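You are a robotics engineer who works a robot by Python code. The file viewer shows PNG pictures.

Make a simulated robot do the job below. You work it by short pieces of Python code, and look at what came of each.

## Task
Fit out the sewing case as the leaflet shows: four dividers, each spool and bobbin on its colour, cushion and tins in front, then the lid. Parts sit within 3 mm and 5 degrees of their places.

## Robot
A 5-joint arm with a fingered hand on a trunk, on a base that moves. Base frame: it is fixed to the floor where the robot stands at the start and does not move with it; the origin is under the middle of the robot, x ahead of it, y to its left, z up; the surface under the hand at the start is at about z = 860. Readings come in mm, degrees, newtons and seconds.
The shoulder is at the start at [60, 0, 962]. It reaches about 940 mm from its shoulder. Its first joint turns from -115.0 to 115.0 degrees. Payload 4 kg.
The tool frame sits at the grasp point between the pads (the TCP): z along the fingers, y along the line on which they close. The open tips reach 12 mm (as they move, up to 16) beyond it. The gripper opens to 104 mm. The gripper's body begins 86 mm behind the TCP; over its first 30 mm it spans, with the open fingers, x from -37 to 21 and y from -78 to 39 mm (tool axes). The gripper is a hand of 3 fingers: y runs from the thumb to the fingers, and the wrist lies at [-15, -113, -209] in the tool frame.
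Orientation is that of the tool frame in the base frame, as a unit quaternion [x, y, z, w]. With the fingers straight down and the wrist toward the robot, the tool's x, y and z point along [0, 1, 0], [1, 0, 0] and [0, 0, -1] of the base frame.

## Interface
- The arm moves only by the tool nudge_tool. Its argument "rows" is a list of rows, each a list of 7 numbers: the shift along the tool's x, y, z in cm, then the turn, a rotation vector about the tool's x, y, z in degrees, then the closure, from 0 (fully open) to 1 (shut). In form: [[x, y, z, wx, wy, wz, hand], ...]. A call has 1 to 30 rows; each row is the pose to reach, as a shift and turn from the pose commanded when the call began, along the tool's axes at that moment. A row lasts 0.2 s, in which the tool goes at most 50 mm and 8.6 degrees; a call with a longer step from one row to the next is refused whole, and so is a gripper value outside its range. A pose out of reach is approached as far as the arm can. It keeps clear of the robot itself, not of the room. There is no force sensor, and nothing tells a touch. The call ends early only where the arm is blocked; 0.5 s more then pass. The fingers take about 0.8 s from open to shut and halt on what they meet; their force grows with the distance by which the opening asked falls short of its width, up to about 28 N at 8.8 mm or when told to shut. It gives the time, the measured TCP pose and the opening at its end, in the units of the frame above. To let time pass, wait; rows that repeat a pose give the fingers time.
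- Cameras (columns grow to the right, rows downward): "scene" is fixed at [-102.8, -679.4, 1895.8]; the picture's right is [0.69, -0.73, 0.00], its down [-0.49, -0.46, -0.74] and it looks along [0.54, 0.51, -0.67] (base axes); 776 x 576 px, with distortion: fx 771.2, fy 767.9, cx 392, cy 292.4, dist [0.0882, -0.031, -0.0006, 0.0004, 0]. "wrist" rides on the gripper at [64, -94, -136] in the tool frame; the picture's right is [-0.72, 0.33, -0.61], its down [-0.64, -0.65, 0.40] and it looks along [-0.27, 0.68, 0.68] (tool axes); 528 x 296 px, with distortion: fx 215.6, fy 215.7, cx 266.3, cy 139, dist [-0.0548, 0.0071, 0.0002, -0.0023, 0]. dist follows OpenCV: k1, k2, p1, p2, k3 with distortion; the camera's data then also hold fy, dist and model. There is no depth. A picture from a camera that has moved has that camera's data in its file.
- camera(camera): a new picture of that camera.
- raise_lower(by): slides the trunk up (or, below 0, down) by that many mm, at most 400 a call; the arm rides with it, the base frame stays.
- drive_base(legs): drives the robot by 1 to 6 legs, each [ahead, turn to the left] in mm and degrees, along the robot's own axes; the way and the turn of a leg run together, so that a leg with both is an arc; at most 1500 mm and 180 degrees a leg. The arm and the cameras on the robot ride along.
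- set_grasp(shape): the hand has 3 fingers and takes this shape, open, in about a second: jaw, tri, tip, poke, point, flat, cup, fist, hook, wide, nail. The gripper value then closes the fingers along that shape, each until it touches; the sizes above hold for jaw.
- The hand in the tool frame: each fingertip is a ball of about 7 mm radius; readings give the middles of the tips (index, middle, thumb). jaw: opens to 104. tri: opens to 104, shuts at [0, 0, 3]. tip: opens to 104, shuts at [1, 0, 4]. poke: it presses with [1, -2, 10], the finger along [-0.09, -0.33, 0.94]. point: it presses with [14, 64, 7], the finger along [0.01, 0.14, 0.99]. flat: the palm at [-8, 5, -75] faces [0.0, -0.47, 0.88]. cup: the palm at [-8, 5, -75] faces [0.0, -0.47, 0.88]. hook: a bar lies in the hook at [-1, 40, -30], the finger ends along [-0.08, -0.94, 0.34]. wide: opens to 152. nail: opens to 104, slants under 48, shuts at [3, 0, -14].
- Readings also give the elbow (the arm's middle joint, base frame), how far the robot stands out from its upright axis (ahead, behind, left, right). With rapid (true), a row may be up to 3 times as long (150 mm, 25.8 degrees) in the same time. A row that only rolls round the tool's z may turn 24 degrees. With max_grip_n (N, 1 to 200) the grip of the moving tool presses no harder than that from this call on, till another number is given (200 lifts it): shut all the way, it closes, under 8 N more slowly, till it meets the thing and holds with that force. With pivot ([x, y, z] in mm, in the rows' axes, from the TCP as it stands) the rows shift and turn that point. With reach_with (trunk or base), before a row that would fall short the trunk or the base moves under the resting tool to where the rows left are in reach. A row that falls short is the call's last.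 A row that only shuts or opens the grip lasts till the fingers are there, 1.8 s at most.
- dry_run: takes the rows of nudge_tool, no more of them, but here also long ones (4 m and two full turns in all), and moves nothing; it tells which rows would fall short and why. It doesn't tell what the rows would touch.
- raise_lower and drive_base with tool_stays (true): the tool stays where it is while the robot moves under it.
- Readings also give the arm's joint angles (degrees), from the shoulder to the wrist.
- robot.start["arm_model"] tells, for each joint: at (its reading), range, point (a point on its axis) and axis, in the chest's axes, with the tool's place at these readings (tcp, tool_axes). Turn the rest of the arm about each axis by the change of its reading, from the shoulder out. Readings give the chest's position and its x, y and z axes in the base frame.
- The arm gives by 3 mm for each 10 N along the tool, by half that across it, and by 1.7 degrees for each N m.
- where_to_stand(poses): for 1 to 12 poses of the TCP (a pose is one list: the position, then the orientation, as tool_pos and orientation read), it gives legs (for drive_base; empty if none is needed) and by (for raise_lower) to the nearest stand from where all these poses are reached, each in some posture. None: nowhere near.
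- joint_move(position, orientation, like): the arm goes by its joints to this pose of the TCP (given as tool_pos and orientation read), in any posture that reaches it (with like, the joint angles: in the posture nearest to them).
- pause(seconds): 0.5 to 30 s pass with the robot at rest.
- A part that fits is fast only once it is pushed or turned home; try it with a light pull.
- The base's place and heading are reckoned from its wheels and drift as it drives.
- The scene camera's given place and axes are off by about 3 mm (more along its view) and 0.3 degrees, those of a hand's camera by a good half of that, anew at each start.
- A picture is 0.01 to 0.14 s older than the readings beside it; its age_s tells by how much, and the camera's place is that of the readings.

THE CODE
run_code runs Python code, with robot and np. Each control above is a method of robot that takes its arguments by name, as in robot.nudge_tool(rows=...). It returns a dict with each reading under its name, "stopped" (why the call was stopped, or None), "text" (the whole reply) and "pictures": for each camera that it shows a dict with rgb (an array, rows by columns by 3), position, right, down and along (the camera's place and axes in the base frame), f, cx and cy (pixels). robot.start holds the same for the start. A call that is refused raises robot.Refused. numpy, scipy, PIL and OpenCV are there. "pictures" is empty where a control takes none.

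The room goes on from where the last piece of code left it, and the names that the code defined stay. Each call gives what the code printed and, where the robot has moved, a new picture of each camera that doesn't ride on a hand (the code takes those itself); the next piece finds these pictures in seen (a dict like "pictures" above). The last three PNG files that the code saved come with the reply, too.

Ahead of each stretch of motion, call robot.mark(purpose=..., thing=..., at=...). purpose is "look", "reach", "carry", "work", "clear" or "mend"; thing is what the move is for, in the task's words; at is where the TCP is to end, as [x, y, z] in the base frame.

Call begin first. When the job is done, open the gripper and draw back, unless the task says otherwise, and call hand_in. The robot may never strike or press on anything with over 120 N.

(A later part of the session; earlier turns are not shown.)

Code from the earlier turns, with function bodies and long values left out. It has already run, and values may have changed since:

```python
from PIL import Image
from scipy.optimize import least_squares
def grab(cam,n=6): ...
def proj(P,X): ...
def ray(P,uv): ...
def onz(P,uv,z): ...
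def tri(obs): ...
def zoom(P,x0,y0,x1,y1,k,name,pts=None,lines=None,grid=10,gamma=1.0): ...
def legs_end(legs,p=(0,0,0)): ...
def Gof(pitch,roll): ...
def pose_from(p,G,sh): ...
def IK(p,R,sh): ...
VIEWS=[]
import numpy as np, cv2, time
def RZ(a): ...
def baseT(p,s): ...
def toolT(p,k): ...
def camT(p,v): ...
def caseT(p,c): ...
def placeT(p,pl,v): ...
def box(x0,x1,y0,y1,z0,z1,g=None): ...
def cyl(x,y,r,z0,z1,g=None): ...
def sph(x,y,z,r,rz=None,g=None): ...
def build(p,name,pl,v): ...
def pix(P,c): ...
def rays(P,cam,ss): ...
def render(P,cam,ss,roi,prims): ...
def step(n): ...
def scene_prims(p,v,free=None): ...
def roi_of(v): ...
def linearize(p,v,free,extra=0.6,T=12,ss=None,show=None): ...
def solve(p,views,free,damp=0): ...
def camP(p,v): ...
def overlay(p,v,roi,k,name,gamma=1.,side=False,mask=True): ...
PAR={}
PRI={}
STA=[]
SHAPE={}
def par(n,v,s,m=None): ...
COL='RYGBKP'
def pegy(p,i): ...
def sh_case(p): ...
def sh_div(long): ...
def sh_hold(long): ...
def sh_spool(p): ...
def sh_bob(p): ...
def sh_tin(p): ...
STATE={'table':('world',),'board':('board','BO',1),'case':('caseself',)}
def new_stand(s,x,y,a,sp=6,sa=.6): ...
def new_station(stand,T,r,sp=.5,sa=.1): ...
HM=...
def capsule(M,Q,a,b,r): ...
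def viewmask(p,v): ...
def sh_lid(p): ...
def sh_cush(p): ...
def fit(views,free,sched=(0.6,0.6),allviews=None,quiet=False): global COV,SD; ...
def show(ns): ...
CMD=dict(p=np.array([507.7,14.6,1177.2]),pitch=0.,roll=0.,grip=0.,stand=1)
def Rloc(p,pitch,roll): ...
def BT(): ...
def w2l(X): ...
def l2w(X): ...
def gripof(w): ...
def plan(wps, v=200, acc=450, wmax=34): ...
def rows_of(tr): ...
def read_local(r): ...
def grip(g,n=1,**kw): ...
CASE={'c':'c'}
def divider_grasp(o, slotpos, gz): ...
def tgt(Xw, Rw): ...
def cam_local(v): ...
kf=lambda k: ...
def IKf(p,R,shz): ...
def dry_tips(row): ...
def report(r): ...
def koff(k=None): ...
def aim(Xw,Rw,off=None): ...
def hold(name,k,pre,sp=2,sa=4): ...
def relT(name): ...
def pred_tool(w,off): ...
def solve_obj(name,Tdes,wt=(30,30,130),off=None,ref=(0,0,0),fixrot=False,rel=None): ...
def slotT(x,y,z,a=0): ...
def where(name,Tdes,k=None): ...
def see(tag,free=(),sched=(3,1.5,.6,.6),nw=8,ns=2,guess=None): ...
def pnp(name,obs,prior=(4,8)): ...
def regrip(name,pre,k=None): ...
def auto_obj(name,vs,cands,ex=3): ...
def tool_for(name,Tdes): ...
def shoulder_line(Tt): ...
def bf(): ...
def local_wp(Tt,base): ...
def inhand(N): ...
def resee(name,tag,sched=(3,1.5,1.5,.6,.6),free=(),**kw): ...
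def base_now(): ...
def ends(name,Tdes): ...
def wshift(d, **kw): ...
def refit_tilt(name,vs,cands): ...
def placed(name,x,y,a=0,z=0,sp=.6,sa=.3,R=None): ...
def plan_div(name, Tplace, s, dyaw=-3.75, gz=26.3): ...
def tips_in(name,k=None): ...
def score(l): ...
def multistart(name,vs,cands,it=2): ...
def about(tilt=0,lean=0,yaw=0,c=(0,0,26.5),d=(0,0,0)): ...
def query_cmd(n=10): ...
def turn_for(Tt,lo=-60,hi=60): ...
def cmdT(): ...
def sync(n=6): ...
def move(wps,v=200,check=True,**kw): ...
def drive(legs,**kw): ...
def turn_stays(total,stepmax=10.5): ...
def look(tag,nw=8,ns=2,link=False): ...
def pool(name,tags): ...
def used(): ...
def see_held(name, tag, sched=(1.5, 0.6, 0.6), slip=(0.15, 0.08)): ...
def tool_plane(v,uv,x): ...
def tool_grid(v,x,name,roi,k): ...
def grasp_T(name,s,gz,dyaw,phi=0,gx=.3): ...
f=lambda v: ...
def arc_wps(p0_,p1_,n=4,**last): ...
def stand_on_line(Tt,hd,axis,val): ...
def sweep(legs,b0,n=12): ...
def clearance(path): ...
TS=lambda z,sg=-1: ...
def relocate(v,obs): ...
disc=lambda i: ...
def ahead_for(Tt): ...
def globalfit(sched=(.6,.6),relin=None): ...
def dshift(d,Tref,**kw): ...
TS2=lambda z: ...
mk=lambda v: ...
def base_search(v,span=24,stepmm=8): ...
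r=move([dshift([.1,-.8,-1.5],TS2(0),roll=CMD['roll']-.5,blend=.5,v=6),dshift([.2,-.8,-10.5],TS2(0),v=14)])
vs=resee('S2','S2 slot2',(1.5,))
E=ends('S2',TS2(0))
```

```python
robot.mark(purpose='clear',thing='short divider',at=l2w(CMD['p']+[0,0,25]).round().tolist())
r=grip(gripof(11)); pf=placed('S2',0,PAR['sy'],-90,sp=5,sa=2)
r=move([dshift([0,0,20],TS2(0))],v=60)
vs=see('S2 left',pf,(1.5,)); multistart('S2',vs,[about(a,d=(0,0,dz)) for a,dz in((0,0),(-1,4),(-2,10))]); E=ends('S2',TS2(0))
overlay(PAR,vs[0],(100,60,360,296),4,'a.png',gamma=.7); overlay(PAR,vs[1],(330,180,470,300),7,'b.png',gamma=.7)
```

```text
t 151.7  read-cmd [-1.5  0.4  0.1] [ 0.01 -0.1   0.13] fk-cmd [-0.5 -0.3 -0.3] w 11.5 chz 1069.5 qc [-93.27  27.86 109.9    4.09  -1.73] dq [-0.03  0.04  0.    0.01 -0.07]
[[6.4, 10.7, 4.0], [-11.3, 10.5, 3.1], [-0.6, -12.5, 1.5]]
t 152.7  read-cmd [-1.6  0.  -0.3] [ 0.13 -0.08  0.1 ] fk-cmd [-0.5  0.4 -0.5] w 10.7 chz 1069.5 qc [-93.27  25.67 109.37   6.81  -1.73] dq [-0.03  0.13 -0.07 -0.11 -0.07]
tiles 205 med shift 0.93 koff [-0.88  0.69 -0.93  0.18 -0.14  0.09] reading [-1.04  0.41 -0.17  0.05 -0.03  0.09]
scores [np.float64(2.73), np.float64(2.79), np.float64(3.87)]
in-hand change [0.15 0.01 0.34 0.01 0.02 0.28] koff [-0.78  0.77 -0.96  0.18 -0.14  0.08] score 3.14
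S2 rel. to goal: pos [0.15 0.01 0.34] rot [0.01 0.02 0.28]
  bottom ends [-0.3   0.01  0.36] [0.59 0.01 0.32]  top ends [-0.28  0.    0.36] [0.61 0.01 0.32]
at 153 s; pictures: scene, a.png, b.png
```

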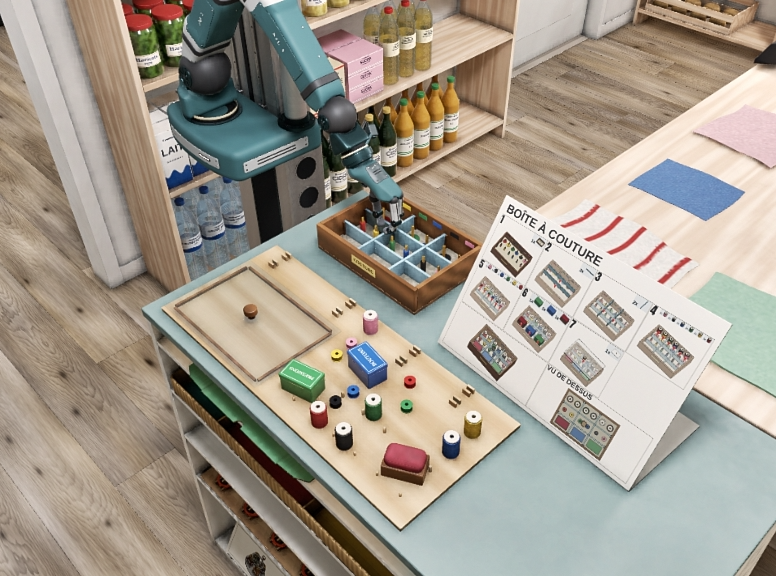

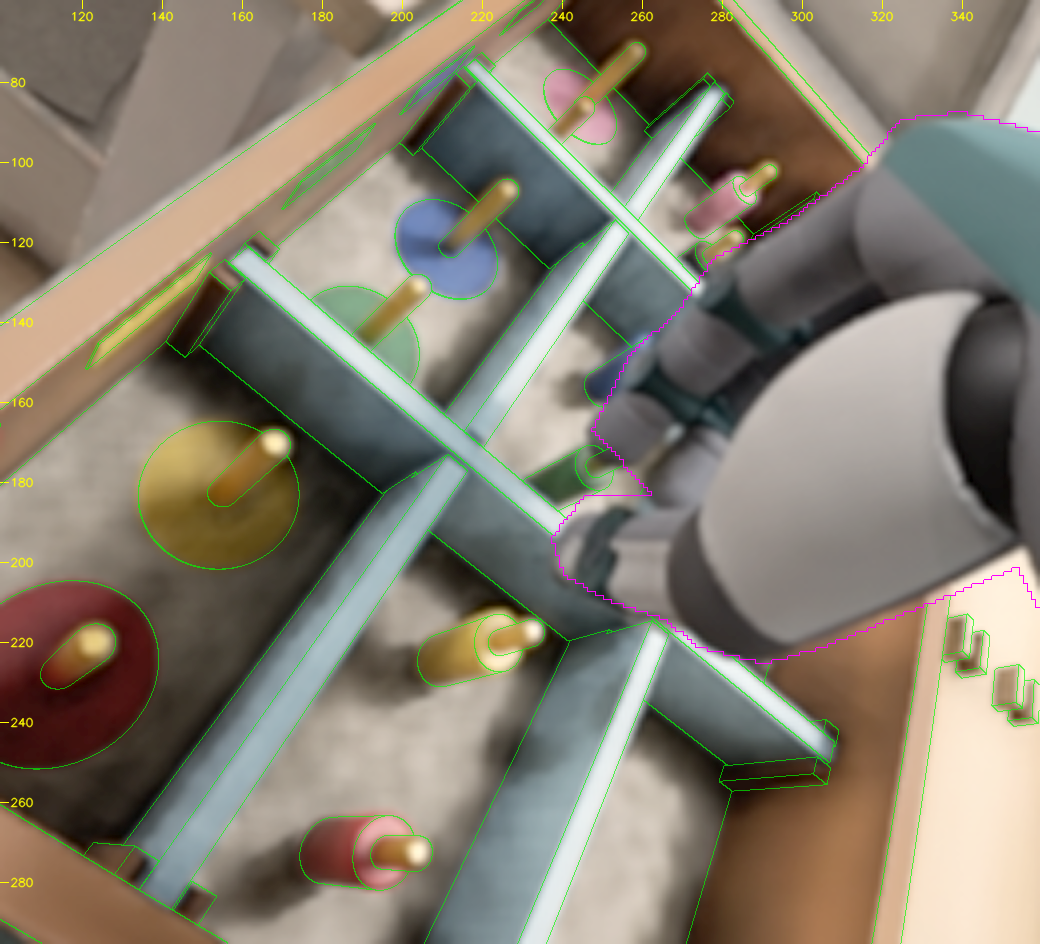

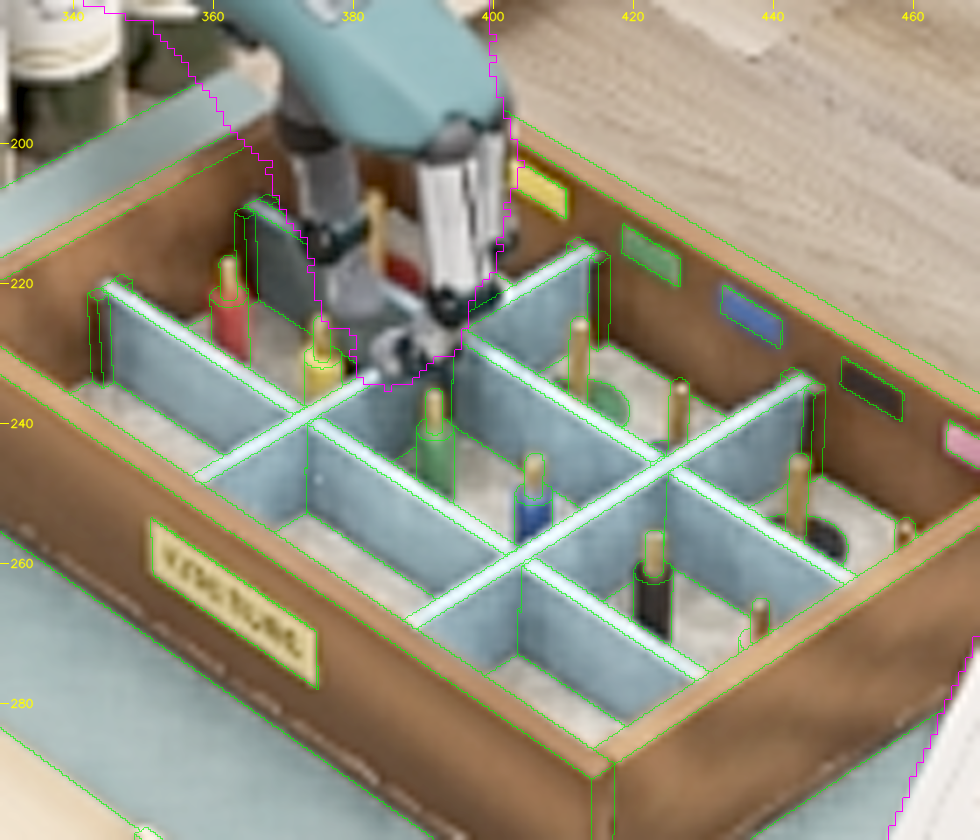

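```python
for v in VIEWS:
    if v['tag'] in('S2 in','S2 in2','S2 in3','S2 slot','S2 slot2'): v.pop('lin',None); v['skip']=1
vw=lambda t,c='wrist':[v for v in VIEWS if v['tag']==t and v['cam']==c][0]
SA=camP(PAR,VIEWS[2])
print('leaflet bottom-left',tri([(SA,(437.5,342.5)),(camP(PAR,vw('S stand')),(210,127.5))]))
# top-left corner: on the plane through the left edge, square to the bottom edge
A_=onz(SA,(437.5,342.5),862); B_=onz(SA,(628,491),862); u=(B_-A_)/np.linalg.norm(B_-A_); d=ray(SA,(506,194.5))[0]; t_=((A_-SA['position'])@u)/(d@u); print('top-left',SA['position']+t_*d)
sh=np.array([92,215,1070.])
for c in COL:
    i=COL.index(c); row=[]
    for X in ([PAR['sp'+c+'x'],PAR['sp'+c+'y'],909],slotT(PAR['px'],pegy(PAR,i),105)[:3,3],[PAR['bo'+c+'x'],PAR['bo'+c+'y'],880]):
        R,psi=pose_from(np.array(X),Gof(3,0),sh); row.append(IK(X,R,sh))
    print(c,*row)
```

```text
leaflet bottom-left (array([680.57996676, -59.99561981, 862.52713831]), [array([ 0.1, -0.2]), array([-0.2,  0.2])])
top-left [ 828.6208346   -75.15200027 1126.27471831]
R [-41.6   5.7 145.2 -11.   -0.  278.9] [  2.8  59.4  42.1  38.6  -0.  674.7] [-34.5  29.6 114.1  -3.7   0.  440.5]
Y [-45.7  37.   94.5   8.6   0.  526.1] [-3.000e-01  5.800e+01  4.460e+01  3.740e+01  0.000e+00  6.704e+02] [-23.3  18.3 134.2 -12.5   0.  338.9]
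G [-41.   17.1 128.5  -5.6   0.  368.9] [ -3.8  57.3  45.9  36.8  -0.  668.3] [-39.9  27.7 117.6  -5.3   0.  423.5]
B [-49.3  31.9 103.6   4.6  -0.  488.1] [ -6.9  57.5  45.5  37.   -0.  668.9] [-34.5  18.5 134.  -12.4  -0.  340.5]
K [-47.9  10.8 138.   -8.9   0.  318.5] [-10.5  58.6  43.4  37.9   0.  672.4] [-36.7  14.8 140.2 -15.   -0.  306.7]
P [-19.3  23.9 117.3  -1.2  -0.  425. ] [-13.5  60.5  40.   39.6  -0.  677.8] [-21.3  22.2 127.4  -9.6  -0.  374.7]
at 153 s; pictures: none, as the robot has not moved
```

```python
goal=np.array([2,220,357.]); b0=base_now()
mk=lambda v:[[v[0],0],[520,92],[v[1],0],[63,v[2]]]
v=least_squares(lambda v:legs_end(mk(v),b0)-goal,[500,250,90]).x.round(1).tolist(); legs=mk(v); path=sweep(legs,b0); print(legs,clearance(path)[::3].round())
robot.mark(purpose='reach',thing='pink spool',at=[614,49,909])
r=move([dict(p=np.r_[CMD['p'][:2],985],pitch=3,roll=0,grip=gripof(41))],v=150)
r=drive(legs)
S_=grab('scene',2); W_=grab('wrist',4); zoom(W_,0,0,528,296,2,'a.png',grid=50)
```

```text
[[554.2, 0], [520, 92], [261.8, 0], [63, 90.5]] [384. 390. 397. 403. 421. 429. 421. 399. 391. 391. 392. 392. 386. 374.
 358.]
t 154.0  read-cmd [-3.  -0.1 -1.5] [-0.11 -0.23  0.21] fk-cmd [-1.5  0.  -1.6] w 40.0 chz 1069.5 qc [-93.16  19.47 108.55  11.98   0.  ] dq [-0.14  0.23 -0.05 -0.08 -0.1 ]
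stand 12 odometry [ 10.68 243.69  -6.36] asked [  2.02 220.02 357.  ]
sync: shift [-0.42  0.99 -1.92] off-plane [-0.    0.02  0.02] err 0.52
t 166.2  read-cmd [-0.   1.9  0.3] [-0.12  0.02  0.  ] fk-cmd [-0.1 -0.7  0.7] w 39.8 chz 1070.4 qc [-93.16  19.91 108.37  11.84  -0.2 ] dq [-0.04 -0.11  0.03  0.16  0.  ]
at 166 s; pictures: scene, a.png
```

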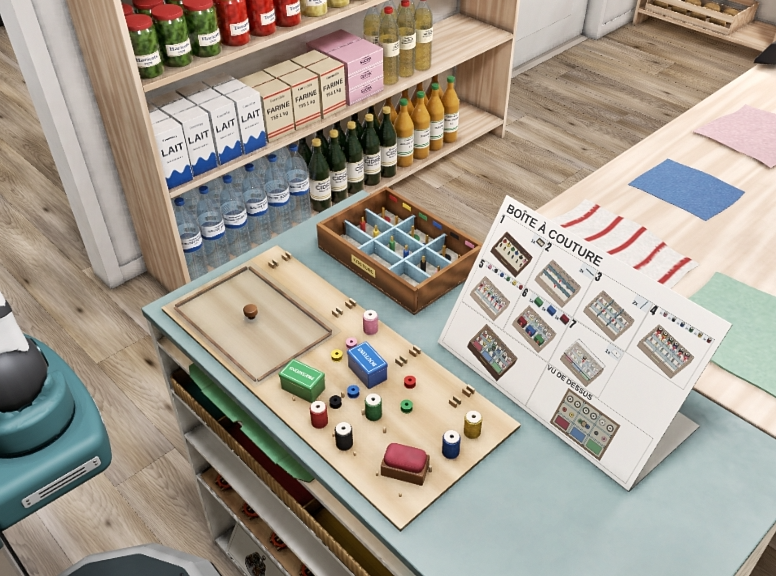

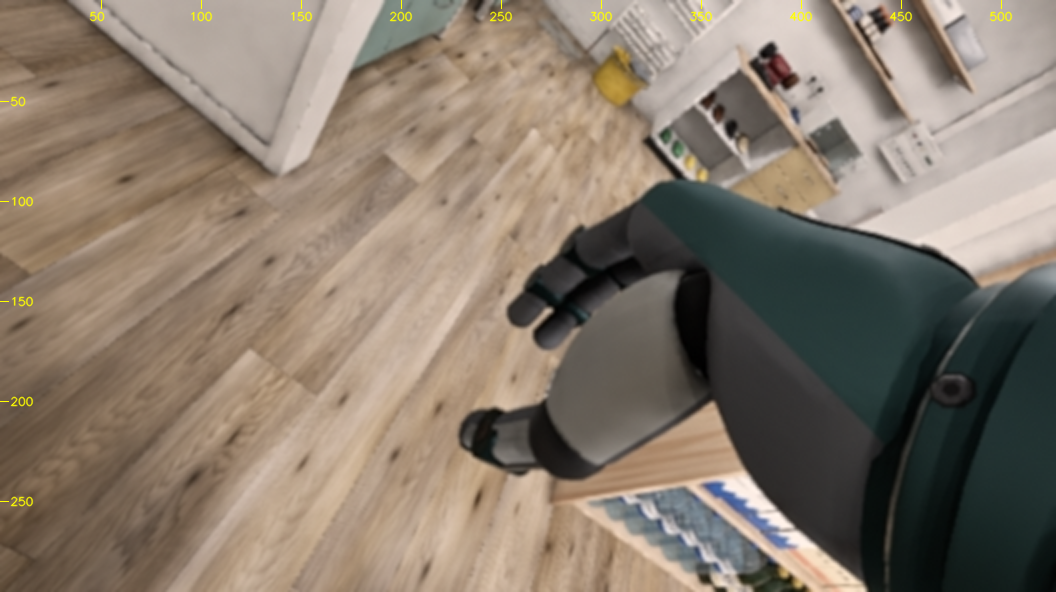

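```python
v3=vw('L2 stand3','scene'); v2=[v for v in VIEWS if v['tag']=='L2 settle' and v['cam']=='scene'][0]
a=zoom(S_,0,430,130,520,7,None,grid=10); b=zoom(v2['P'],30,430,160,520,7,None,grid=10); Image.fromarray(np.concatenate([a,b],0)).save('a.png')
```

```text
at 166 s; pictures: a.png
```

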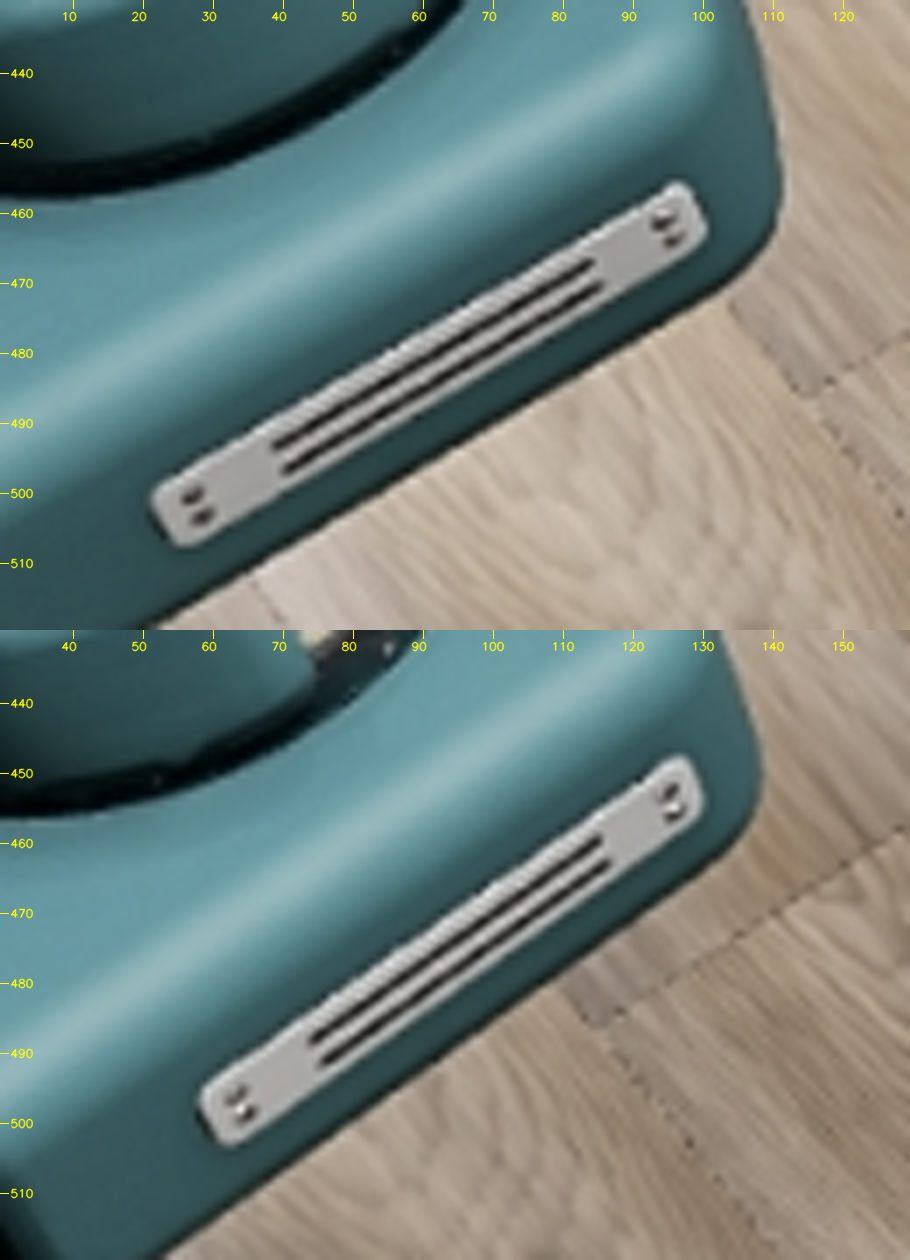

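```python
for z in (900,920,940):
    A=onz(SA,[(63.8,497.2),(125.6,453.8)],z)[:,:2]; B=onz(SA,[(27.8,501.9),(95,462.3)],z)[:,:2]
    an=lambda P:np.degrees(np.arctan2(*(P[1]-P[0])[::-1])); da=an(B)-an(A)
    loc_=(A.mean(0)-[32.1,203.5]); print(z,np.round(loc_@RZ(.49)[:2,:2]),np.linalg.norm(A[1]-A[0]).round(1),np.linalg.norm(B[1]-B[0]).round(1),(B.mean(0)-RZ(da)[:2,:2]@loc_).round(1),round(.49+da,2))
```

```text
900 [ 59. -87.] 102.3 101.5 [  2.5 235.2] -5.49
920 [  55. -103.] 100.2 99.4 [  4.9 234.2] -5.49
940 [  51. -119.] 98.1 97.4 [  7.4 233.2] -5.49
at 166 s; pictures: none, as the robot has not moved
```

```python
s=CMD['stand']; new_stand(s,5,234.2,-5.7,5,.8)
r=drive([[27,0]])
HM[40]=[[(528,128),(488,140),(470,122),(400,102),(370,96),(340,88),(325,90),(315,101),(297,110),(287,111),(278,123),(267,130),(259,143),(251,153),(253,163),(262,166),(266,173),(276,177),(273,197),(250,202),(238,202),(228,211),(229,223),(238,231),(257,238),(268,236),(280,241),(296,240),(308,224),(354,201),(370,232),(400,262),(428,285),(434,296),(528,296)]]
PITCH=3.0
def grasp_wp(name,z,pitch,roll=0,c=(-2.0,0.8),off=np.zeros(3)):
    # TCP so that the thing's axis lies at c in the tool's x, y
    X=w2l([PAR[name+'x'],PAR[name+'y'],PAR['zb']+z]); p=X.copy()
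    for i in range(3):
        R=Rloc(p,pitch,roll); d=R@[c[0],c[1],3.5]; p=X-d
    return dict(p=p-off,pitch=pitch,roll=roll)
g=grasp_wp('spP',37.2,PITCH); hov=g['p']+[0,0,48]
r=move(arc_wps(CMD['p'],hov+[0,0,28],5)[:-1]+[dict(p=hov+[0,0,28],blend=25),dict(p=hov,pitch=PITCH,roll=0)],v=235); print(r['fingertips'])
vs=see('spP hover',bf(),(3,3,3,1.5,1.5,1.5,.6,.6)); show(sorted(bf())); print(score(vs[0]['lin'])); tips_in('spP')
overlay(PAR,vs[0],(0,0,400,296),3,'a.png',gamma=.8)
```

```text
stand 13 odometry [ 31.15 231.88  -5.59] asked [ 31.87 231.52  -5.7 ]
sync: shift [ 1.14 -0.72  0.  ] off-plane [ 0.   -0.06 -0.05] err 0.54
t 167.5  read-cmd [-0.8  1.6  1.2] [-0.12  0.01 -0.1 ] fk-cmd [-1.2  0.   0.6] w 39.8 chz 1070.3 qc [-93.22  19.79 108.54  11.79  -0.12] dq [ 0.02  0.01 -0.14  0.21 -0.08]
t 173.0  read-cmd [0.3 1.5 1.9] [ 0.01  0.04 -0.04] fk-cmd [-0.4  0.2  3.7] w 39.8 chz 1070.4 qc [ 14.51  18.91 115.05   6.04  -0.  ] dq [-0.01 -0.41 -0.15  0.66  0.  ]
[[6.1, 28.0, 4.1], [-11.7, 27.2, 3.9], [0.3, -27.4, 2.3]]
tiles 285 med shift 0.29 koff [-0.17  0.68  2.14  0.06  0.04 -0.01] reading [-0.17  0.69  3.11  0.03  0.07 -0.01]
B13a -5.57(0.10), B13x 31.20(0.76), B13y 230.07(1.22)
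2.8775370343096798
tcp in spP [-0.2  1.3 90.8] tips [[28.3, -2.7, 88.1], [21.5, -19.1, 88.3], [-25.7, 10.9, 87.1]]
at 173 s; pictures: scene, a.png
```

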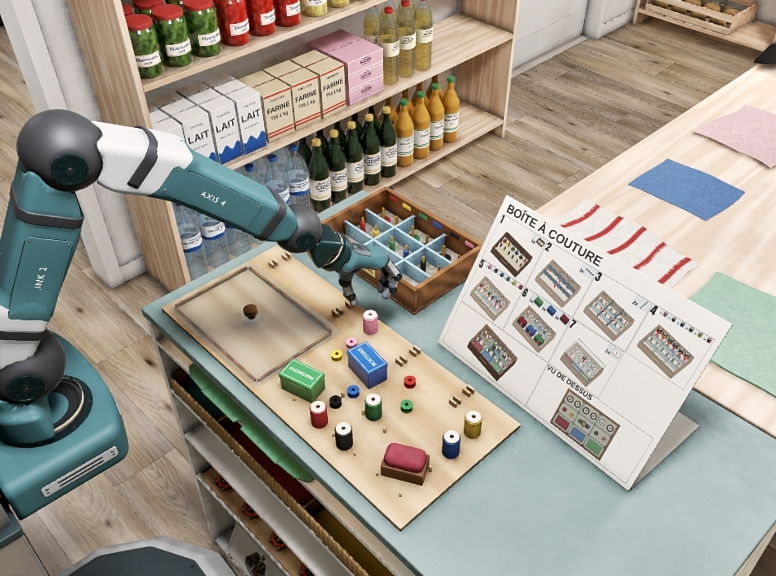

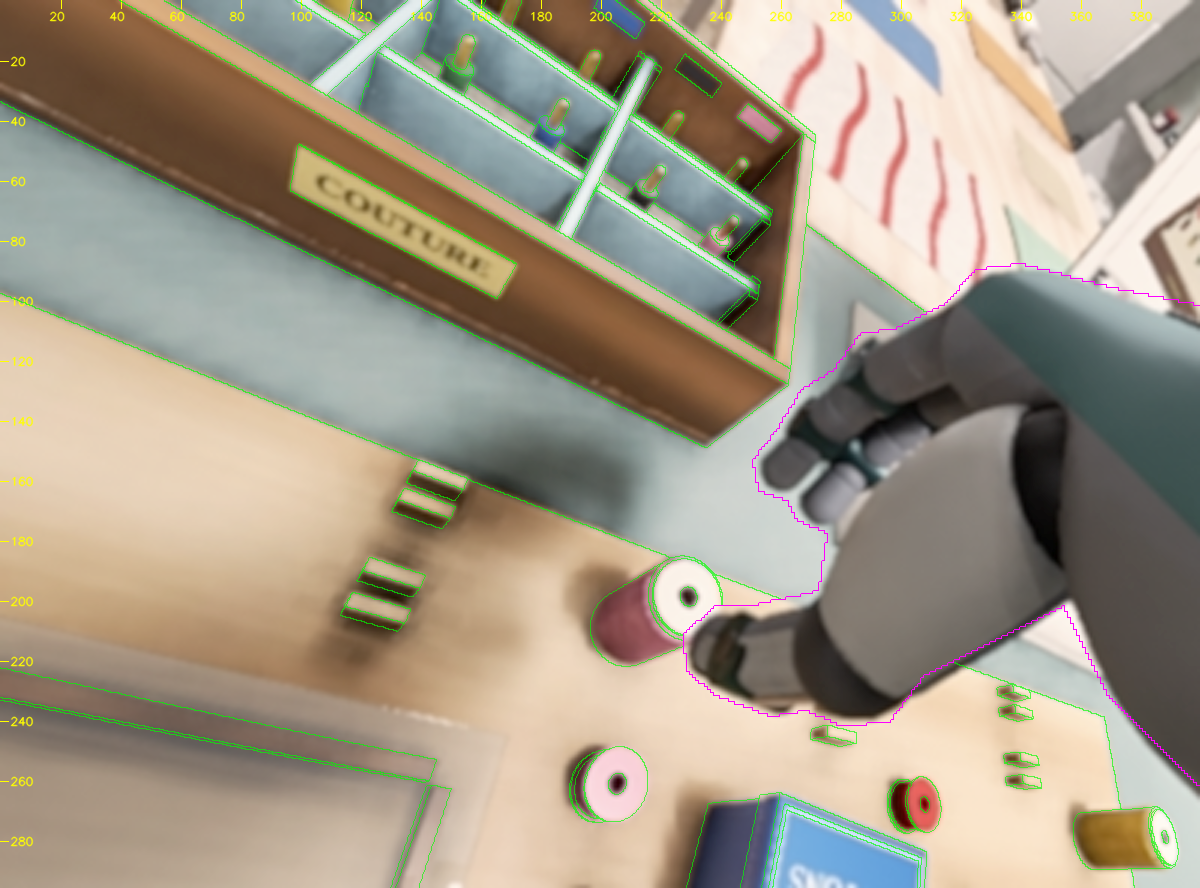

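```python
def grab_obj(name,force,sp=2,sa=2,yawfree=False):
    r=grip(1.0,max_grip_n=force)
    x,pf,Rq,Rf=read_local(r); T=cmdT(); k=new_station(CMD['stand'],T,r)
    g=((pf-T[:3,3])*2+(x-T[:3,3]))/3+[0,0,-.9]
    for i in range(3): PAR['k%d_%d'%(k,i)]=g[i]
    gf=hold(name,k,'g%sa_'%name,sp,sa); print('tcp in thing',np.linalg.inv(relT(name))[:3,3].round(1)); return gf
def pegT(c,z,row='sp'):
    i=COL.index(c); return slotT(PAR['px'] if row=='sp' else PAR['bx'],pegy(PAR,i),z)
def rwhere(name,Tdes):
    E=np.linalg.inv(Tdes)@placeT(PAR,STATE[name],dict(k=len(STA)-1,case=CASE['c']))
    print(name,'bottom centre',E[:3,3].round(2),'axis lean x,y deg',np.degrees(E[:2,2]).round(2)); return E
def carry(w,zc,v=200,lift=16,drop=10):
    up=np.r_[CMD['p'][:2],zc]; ov=np.r_[w['p'][:2],zc]; kw={k:w[k] for k in('pitch','roll') if k in w}
    return move([dict(p=CMD['p']+[0,0,lift],v=70),dict(p=up,blend=25),dict(p=ov,blend=drop+8,**kw),dict(v=70,**w)],v=v)
g=grasp_wp('spP',37.2,PITCH,off=np.array([0,.3,.3]))
r=move([dict(p=g['p']+[0,0,20],blend=8),dict(v=70,**g)],v=120)
gf=grab_obj('spP',8)
vs=see('spP grip',gf,(1.5,.6,.6)); show(sorted(gf)); overlay(PAR,vs[0],(190,120,320,250),7,'a.png',gamma=.8,side=True)
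```

```text
t 174.3  read-cmd [-2.4  1.6  1.3] [ 0.17  0.03 -0.09] fk-cmd [-2.6  1.6  2. ] w 39.8 chz 1070.3 qc [ 14.38  24.35 116.69  -1.04   0.  ] dq [-0.08 -0.55  0.41  0.34  0.1 ]
t 175.6  read-cmd [-2.3  1.7  1. ] [ 0.17  0.03 -0.09] fk-cmd [-2.2  1.5  2.2] w 21.2 chz 1070.3 qc [ 14.38  24.35 116.69  -1.04   0.  ] dq [-0.08 -0.55  0.41  0.24  0.1 ]
[[6.3, 18.4, 4.1], [-11.8, 19.3, 4.2], [0.3, -18.4, 2.9]]
tcp in thing [-2.4  3.7 41.3]
tiles 266 med shift 0.37 koff [-2.06  1.37  0.6   0.09 -0.02 -0.07] reading [-2.47  1.28  1.91  0.06  0.1  -0.01]
gspPa_0 -0.61(0.50), gspPa_1 1.32(0.54), gspPa_2 1.05(0.51), gspPa_3 -0.29(0.92), gspPa_4 -2.46(0.88), gspPa_5 -0.01(1.98)
at 176 s; pictures: scene, a.png
```

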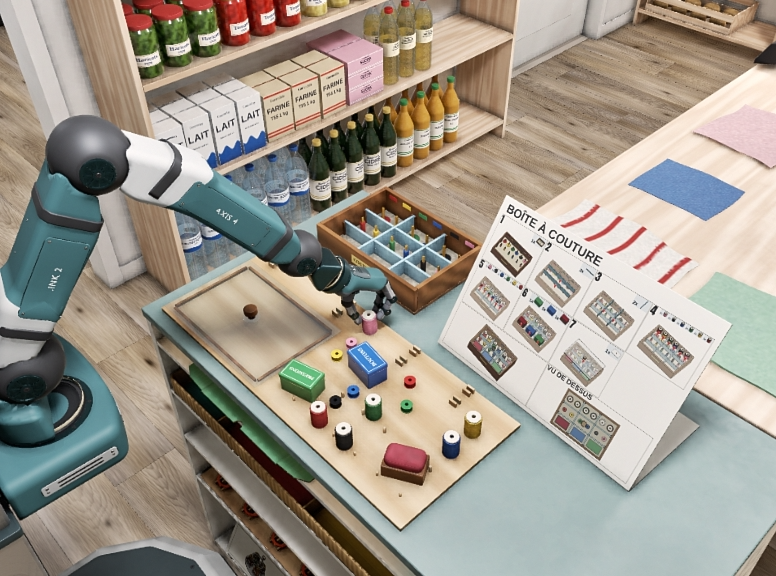

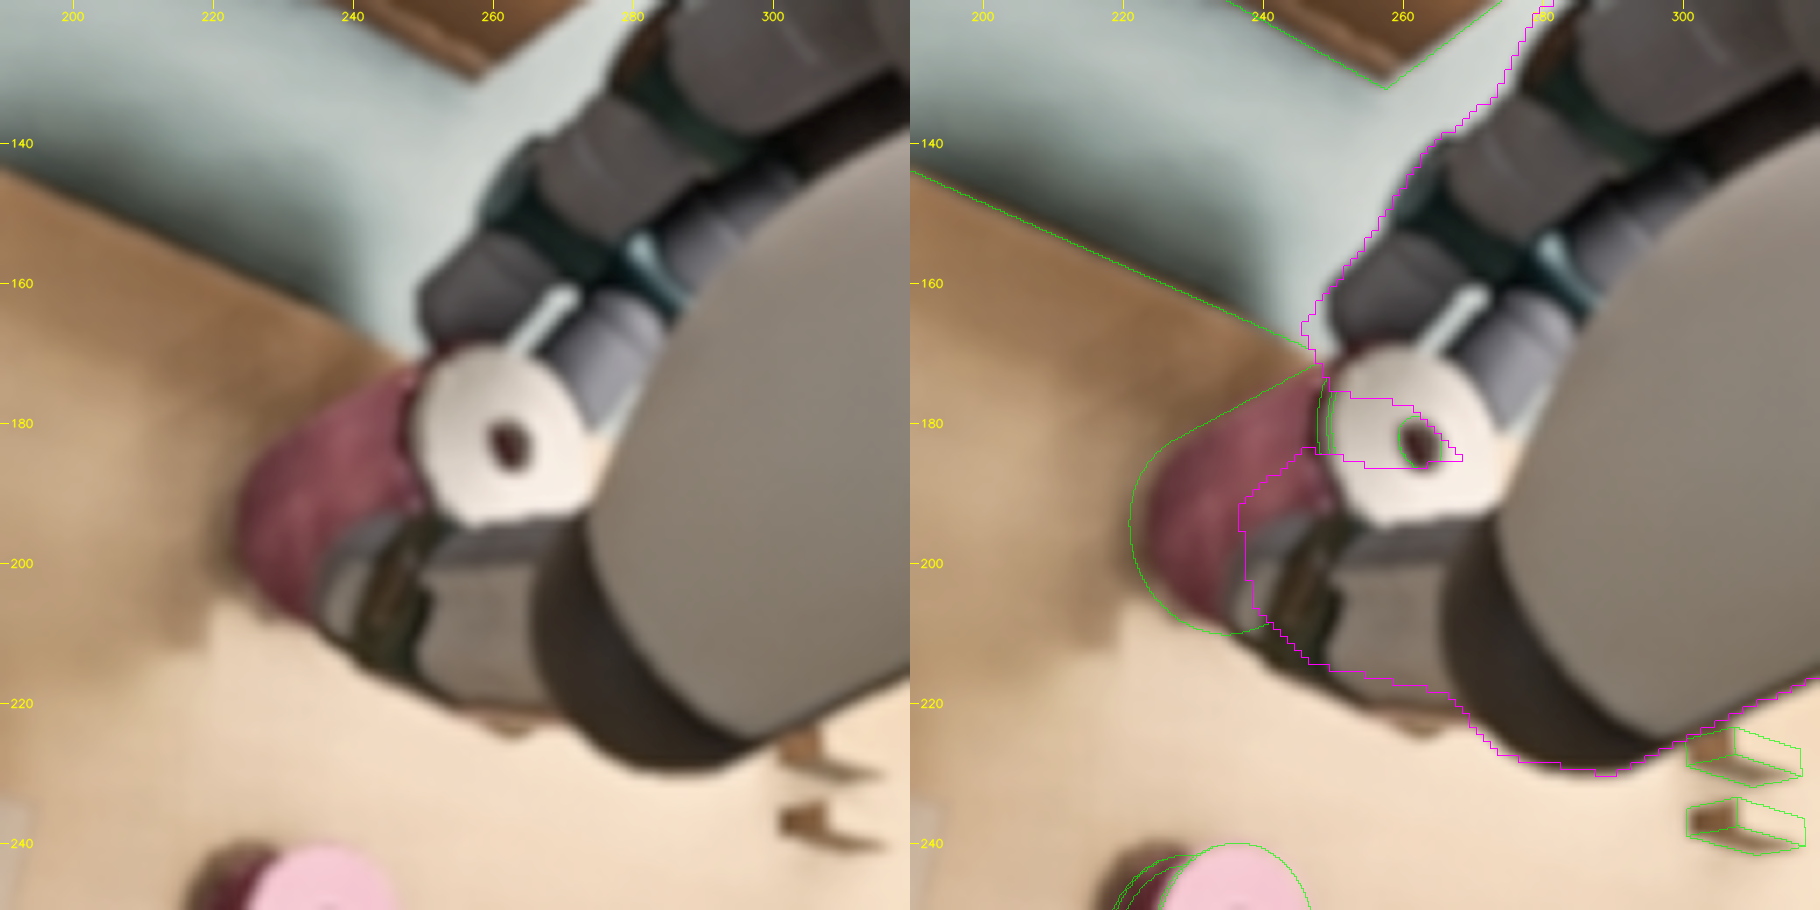

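```python
PALM_A=[(528,128),(488,140),(470,122),(400,102),(370,96),(340,88),(325,90),(315,101),(297,112)]; PALM_B=[(354,201),(370,232),(400,262),(428,285),(434,296),(528,296)]
HM['sp']=[PALM_A+[(281,119),(275,131),(264,138),(256,150),(248,160),(250,167),(255,168),(262,167),(269,171),(274,178),(275,185),(272,192),(256,194),(247,192),(239,195),(234,202),(234,210),(244,218),(256,223),(263,226),(269,224),(276,230),(290,232),(305,224)]+PALM_B]
HM[11]=HM.pop(20)
_vm=viewmask
def viewmask(p,v):
    if v['cam']=='wrist' and 'hm' not in v:
        held=[n for n,pl in v['state'].items() if pl[0]=='held']
        if held and held[0][:2] in HM: v['hm']=held[0][:2]
        else:
            ft=np.array(STA[v['k']]['r']['fingertips']); gap=(ft[0,1]+ft[1,1])/2-ft[2,1]-14
            v['hm']=min([k for k in HM if not isinstance(k,str)],key=lambda k:abs(k-gap))
    return _vm(p,v)
par('sb',1.5,1.5)
def sh_spool(p): return [cyl(0,0,p['rs'],p['sb'],p['hs']-p['sb']),cyl(0,0,p['rstop'],0,p['hs']),cyl(0,0,p['rsh'],p['hs']-1,p['hs']+.05)]
for c in COL: SHAPE['sp'+c]=sh_spool
V=[vw('S stand'),vw('S1 lifted'),vw('S2 stand'),vw('S2 lifted'),vw('spP hover'),vw('spP grip'),vw('spP grip','scene'),VIEWS[2],VIEWS[1]]
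for v in VIEWS:
    if not any(v is u for u in V) and 'lin' in v and v['cam']=='scene' and v['tag']=='start': v.pop('lin'); v['skip']=1
fr={'sb','rs','rstop','rsh','hs','rb','rbh','rbc','tbf','hb'}|{o+c+a for o in('sp','bo') for c in COL for a in 'xy'}|gf|kf(vs[0]['k'])
for n in gf: PAR[n]=0
fit(V,fr,(.6,.6,.6),allviews=V); show(sorted(fr)[-30:]); show(sorted(gf)+['hs','hb'])
overlay(PAR,vs[0],(190,120,320,250),7,'a.png',gamma=.8); overlay(PAR,vw('S2 stand'),(0,70,90,160),9,'b.png',gamma=.8,side=True)
```

```text
ex 0.6 7.4s ['66/0.39', '68/0.44', '34/0.67', '72/0.37', '32/0.43', '269/0.38', '59/0.23', '60/0.22', '39/0.28'] sb+1.19 rs+0.20 rstop-0.16 spPx+0.13 gspPa_0-1.18
ex 0.6 7.4s ['65/0.33', '67/0.36', '33/0.44', '73/0.31', '32/0.29', '269/0.38', '58/0.17', '59/0.16', '39/0.26'] sb+0.55 gspPa_4-0.91 gspPa_3-0.47 gspPa_2+0.34 boYy+0.04
ex 0.6 6.6s ['65/0.32', '67/0.34', '33/0.49', '72/0.33', '32/0.28', '268/0.39', '58/0.16', '59/0.15', '39/0.25'] gspPa_4-1.09 sb+0.13 gspPa_3-0.61 gspPa_2+0.25 rs-0.01
gspPa_4 -1.65(0.56), gspPa_5 0.10(1.96), hb 11.71(0.07), hs 43.86(0.06), k56_0 -2.01(0.03), k56_1 1.41(0.05), k56_2 0.51(0.06), k56_3 0.08(0.02), k56_4 -0.04(0.02), k56_5 -0.07(0.02), rb 10.43(0.03), rbc 9.30(0.10), rbh 2.88(0.03), rs 13.81(0.03), rsh 3.19(0.04), rstop 12.16(0.03), sb 3.36(0.11), spBx 501.76(0.12), spBy -237.79(0.11), spGx 472.36(0.06), spGy -95.25(0.11), spKx 397.78(0.11), spKy -101.62(0.12), spPx 613.59(0.04), spPy 48.73(0.04), spRx 400.77(0.12), spRy -39.60(0.14), spYx 555.98(0.05), spYy -238.50(0.07), tbf 0.86(0.20)
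gspPa_0 -1.35(0.28), gspPa_1 0.72(0.41), gspPa_2 1.05(0.34), gspPa_3 -0.76(0.61), gspPa_4 -1.65(0.56), gspPa_5 0.10(1.96), hs 43.86(0.06), hb 11.71(0.07)
at 176 s; pictures: a.png, b.png
```

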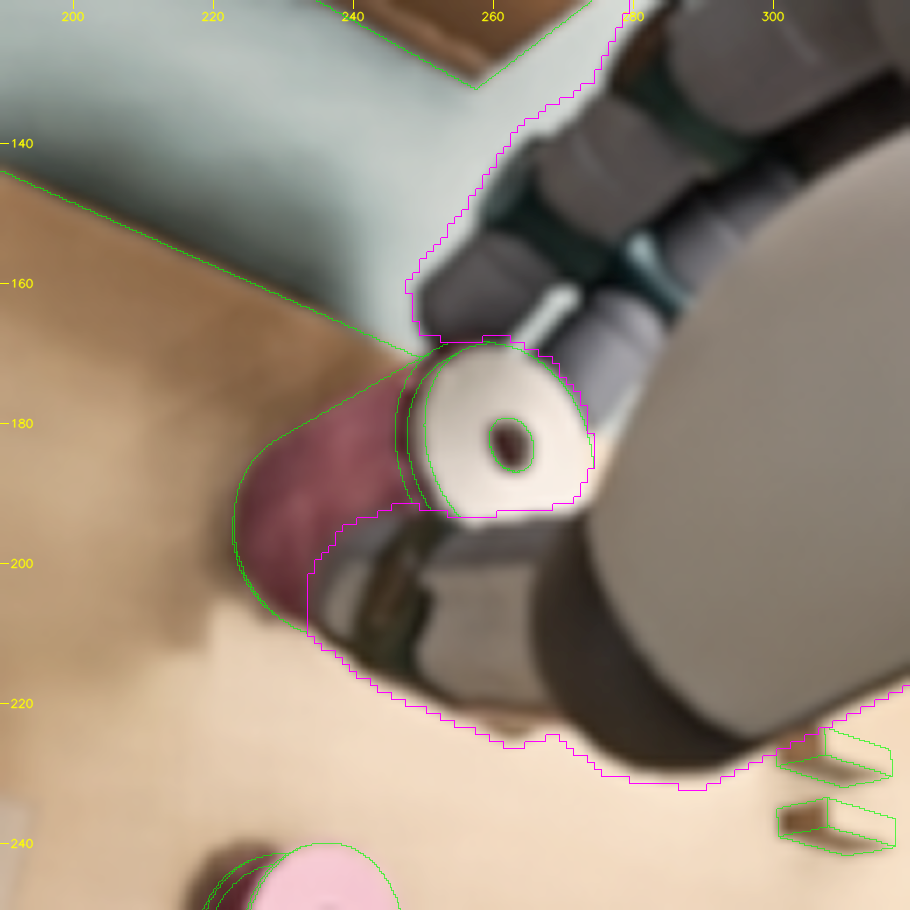

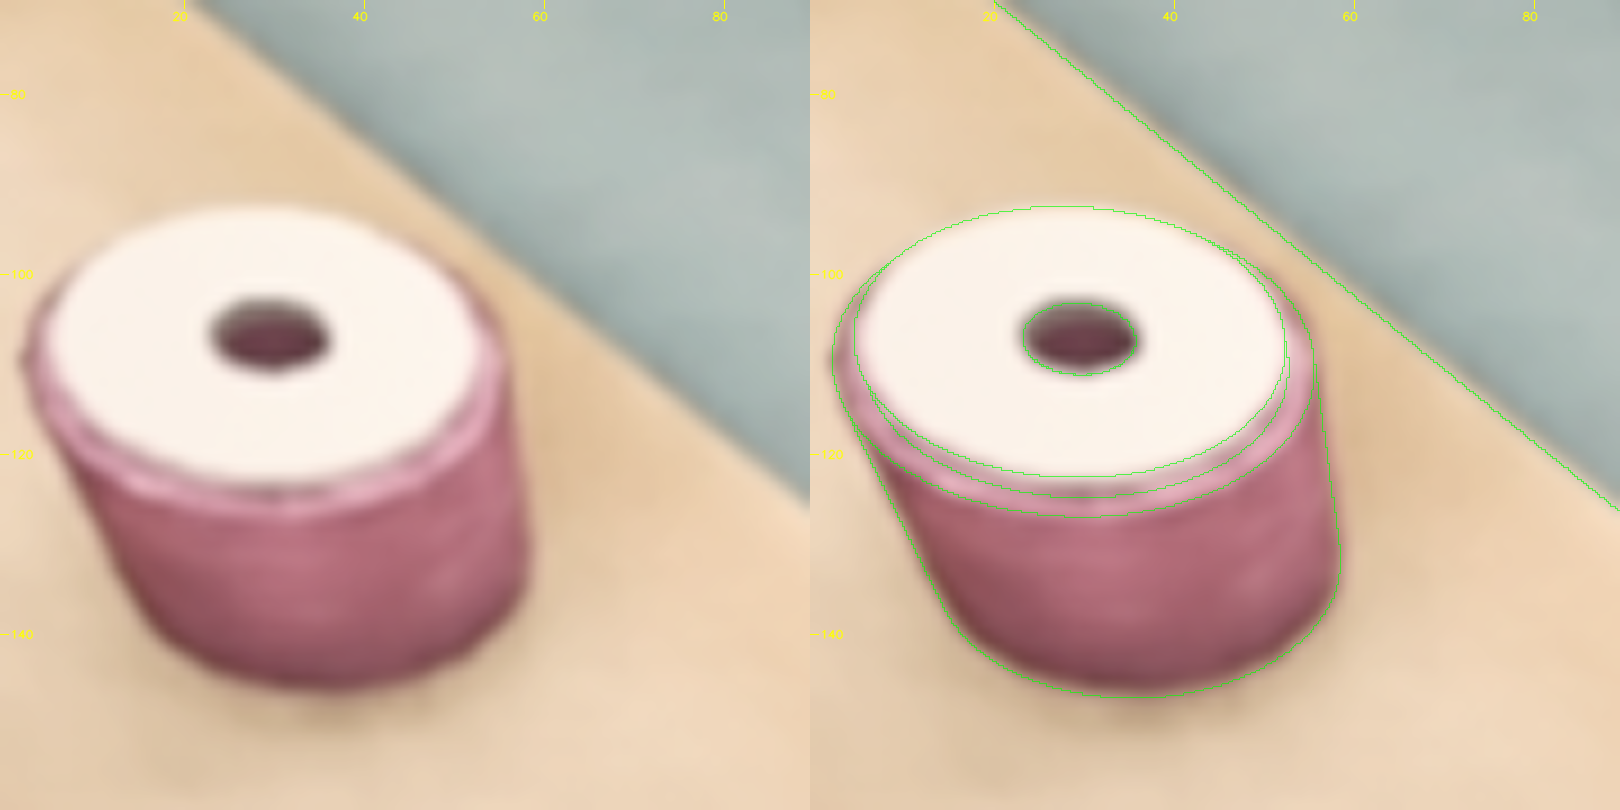

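```python
for v in V[:-4]: v['partial']=1
PRI['gspPa_5']=(0,.1)
def round_wp(name,Tdes,off=None,rot=True):
    off=np.array([-.5,.5,-.5,0,0,0]) if off is None else off
    return solve_obj(name,Tdes,wt=(30,30,0),off=off,fixrot=not rot)
w,e=round_wp('spP',pegT('P',39.5),rot=False); print(w,e)
robot.mark(purpose='carry',thing='pink spool',at=l2w(w['p']-[0,0,22]).round().tolist())
r=carry(w,978); print(r['fingertips'])
def see_round(name,tag,sp=(1,1,.5),sa=1.5,sched=(3,1.5,1.5,.6,.6,.6),free=()):
    n=0
    while 'g%s%d_0'%(name,n) in PAR: n+=1
    pre='g%s%d_'%(name,n); gf=hold(name,len(STA)-1,pre)
    for i in range(3): PRI[pre+str(i)]=(0,sp[i])
    PRI[pre+'3']=PRI[pre+'4']=(0,sa); PRI[pre+'5']=(0,.01)
    vs=see(tag,gf|set(free),sched); print('in-hand change',np.round([PAR[n] for n in sorted(gf)][:5],2),'sd',np.round([SD[n] for n in sorted(gf)][:5],2),'score %.2f'%score(vs[0]['lin'])); return vs
def pics(vs,name,k1=6,k2=12):
    X=placeT(PAR,STATE[name],vs[0])[:3,3]; u=proj(camP(PAR,vs[1]),X+[0,0,15]).astype(int)
    a=overlay(PAR,vs[0],(190,140,300,250),k1,None,gamma=.75,side=True); b=overlay(PAR,vs[1],(u[0]-27,u[1]-27,u[0]+28,u[1]+28),k2,None,gamma=.75,side=True)
    Image.fromarray(np.concatenate([a,b],0)).save('a.png')
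vs=see_round('spP','spP over'); E=rwhere('spP',pegT('P',0)); pics(vs,'spP')
```

```text
{'p': array([ 848.8444588 , -101.56214662,  949.3775607 ]), 'pitch': np.float64(2.9999995039635716), 'roll': np.float64(2.5927475856544406e-08)} [-0.62 -1.71  9.53]
t 178.4  read-cmd [-0.  -1.7  0.5] [-0.15  0.21  0.08] fk-cmd [-0.3 -1.1  1.7] w 21.5 chz 1070.6 qc [ 8.42 62.   41.19 36.81  0.  ] dq [ 0.08  0.   -0.29  0.39 -0.2 ]
[[4.4, 17.1, 3.6], [-11.3, 17.8, 3.6], [0.4, -19.6, 2.6]]
tiles 301 med shift 0.27 koff [ 2.4  -1.63 -0.73 -0.05  0.48  0.08] reading [-0.1  -1.63  1.11 -0.08  0.1   0.07]
in-hand change [ 0.77  0.26 -0.14  0.98 -1.79] sd [0.29 0.33 0.34 0.52 0.4 ] score 2.73
spP bottom centre [ 3.21 -1.88 39.14] axis lean x,y deg [-2.87 -0.76]
at 178 s; pictures: scene, a.png
```

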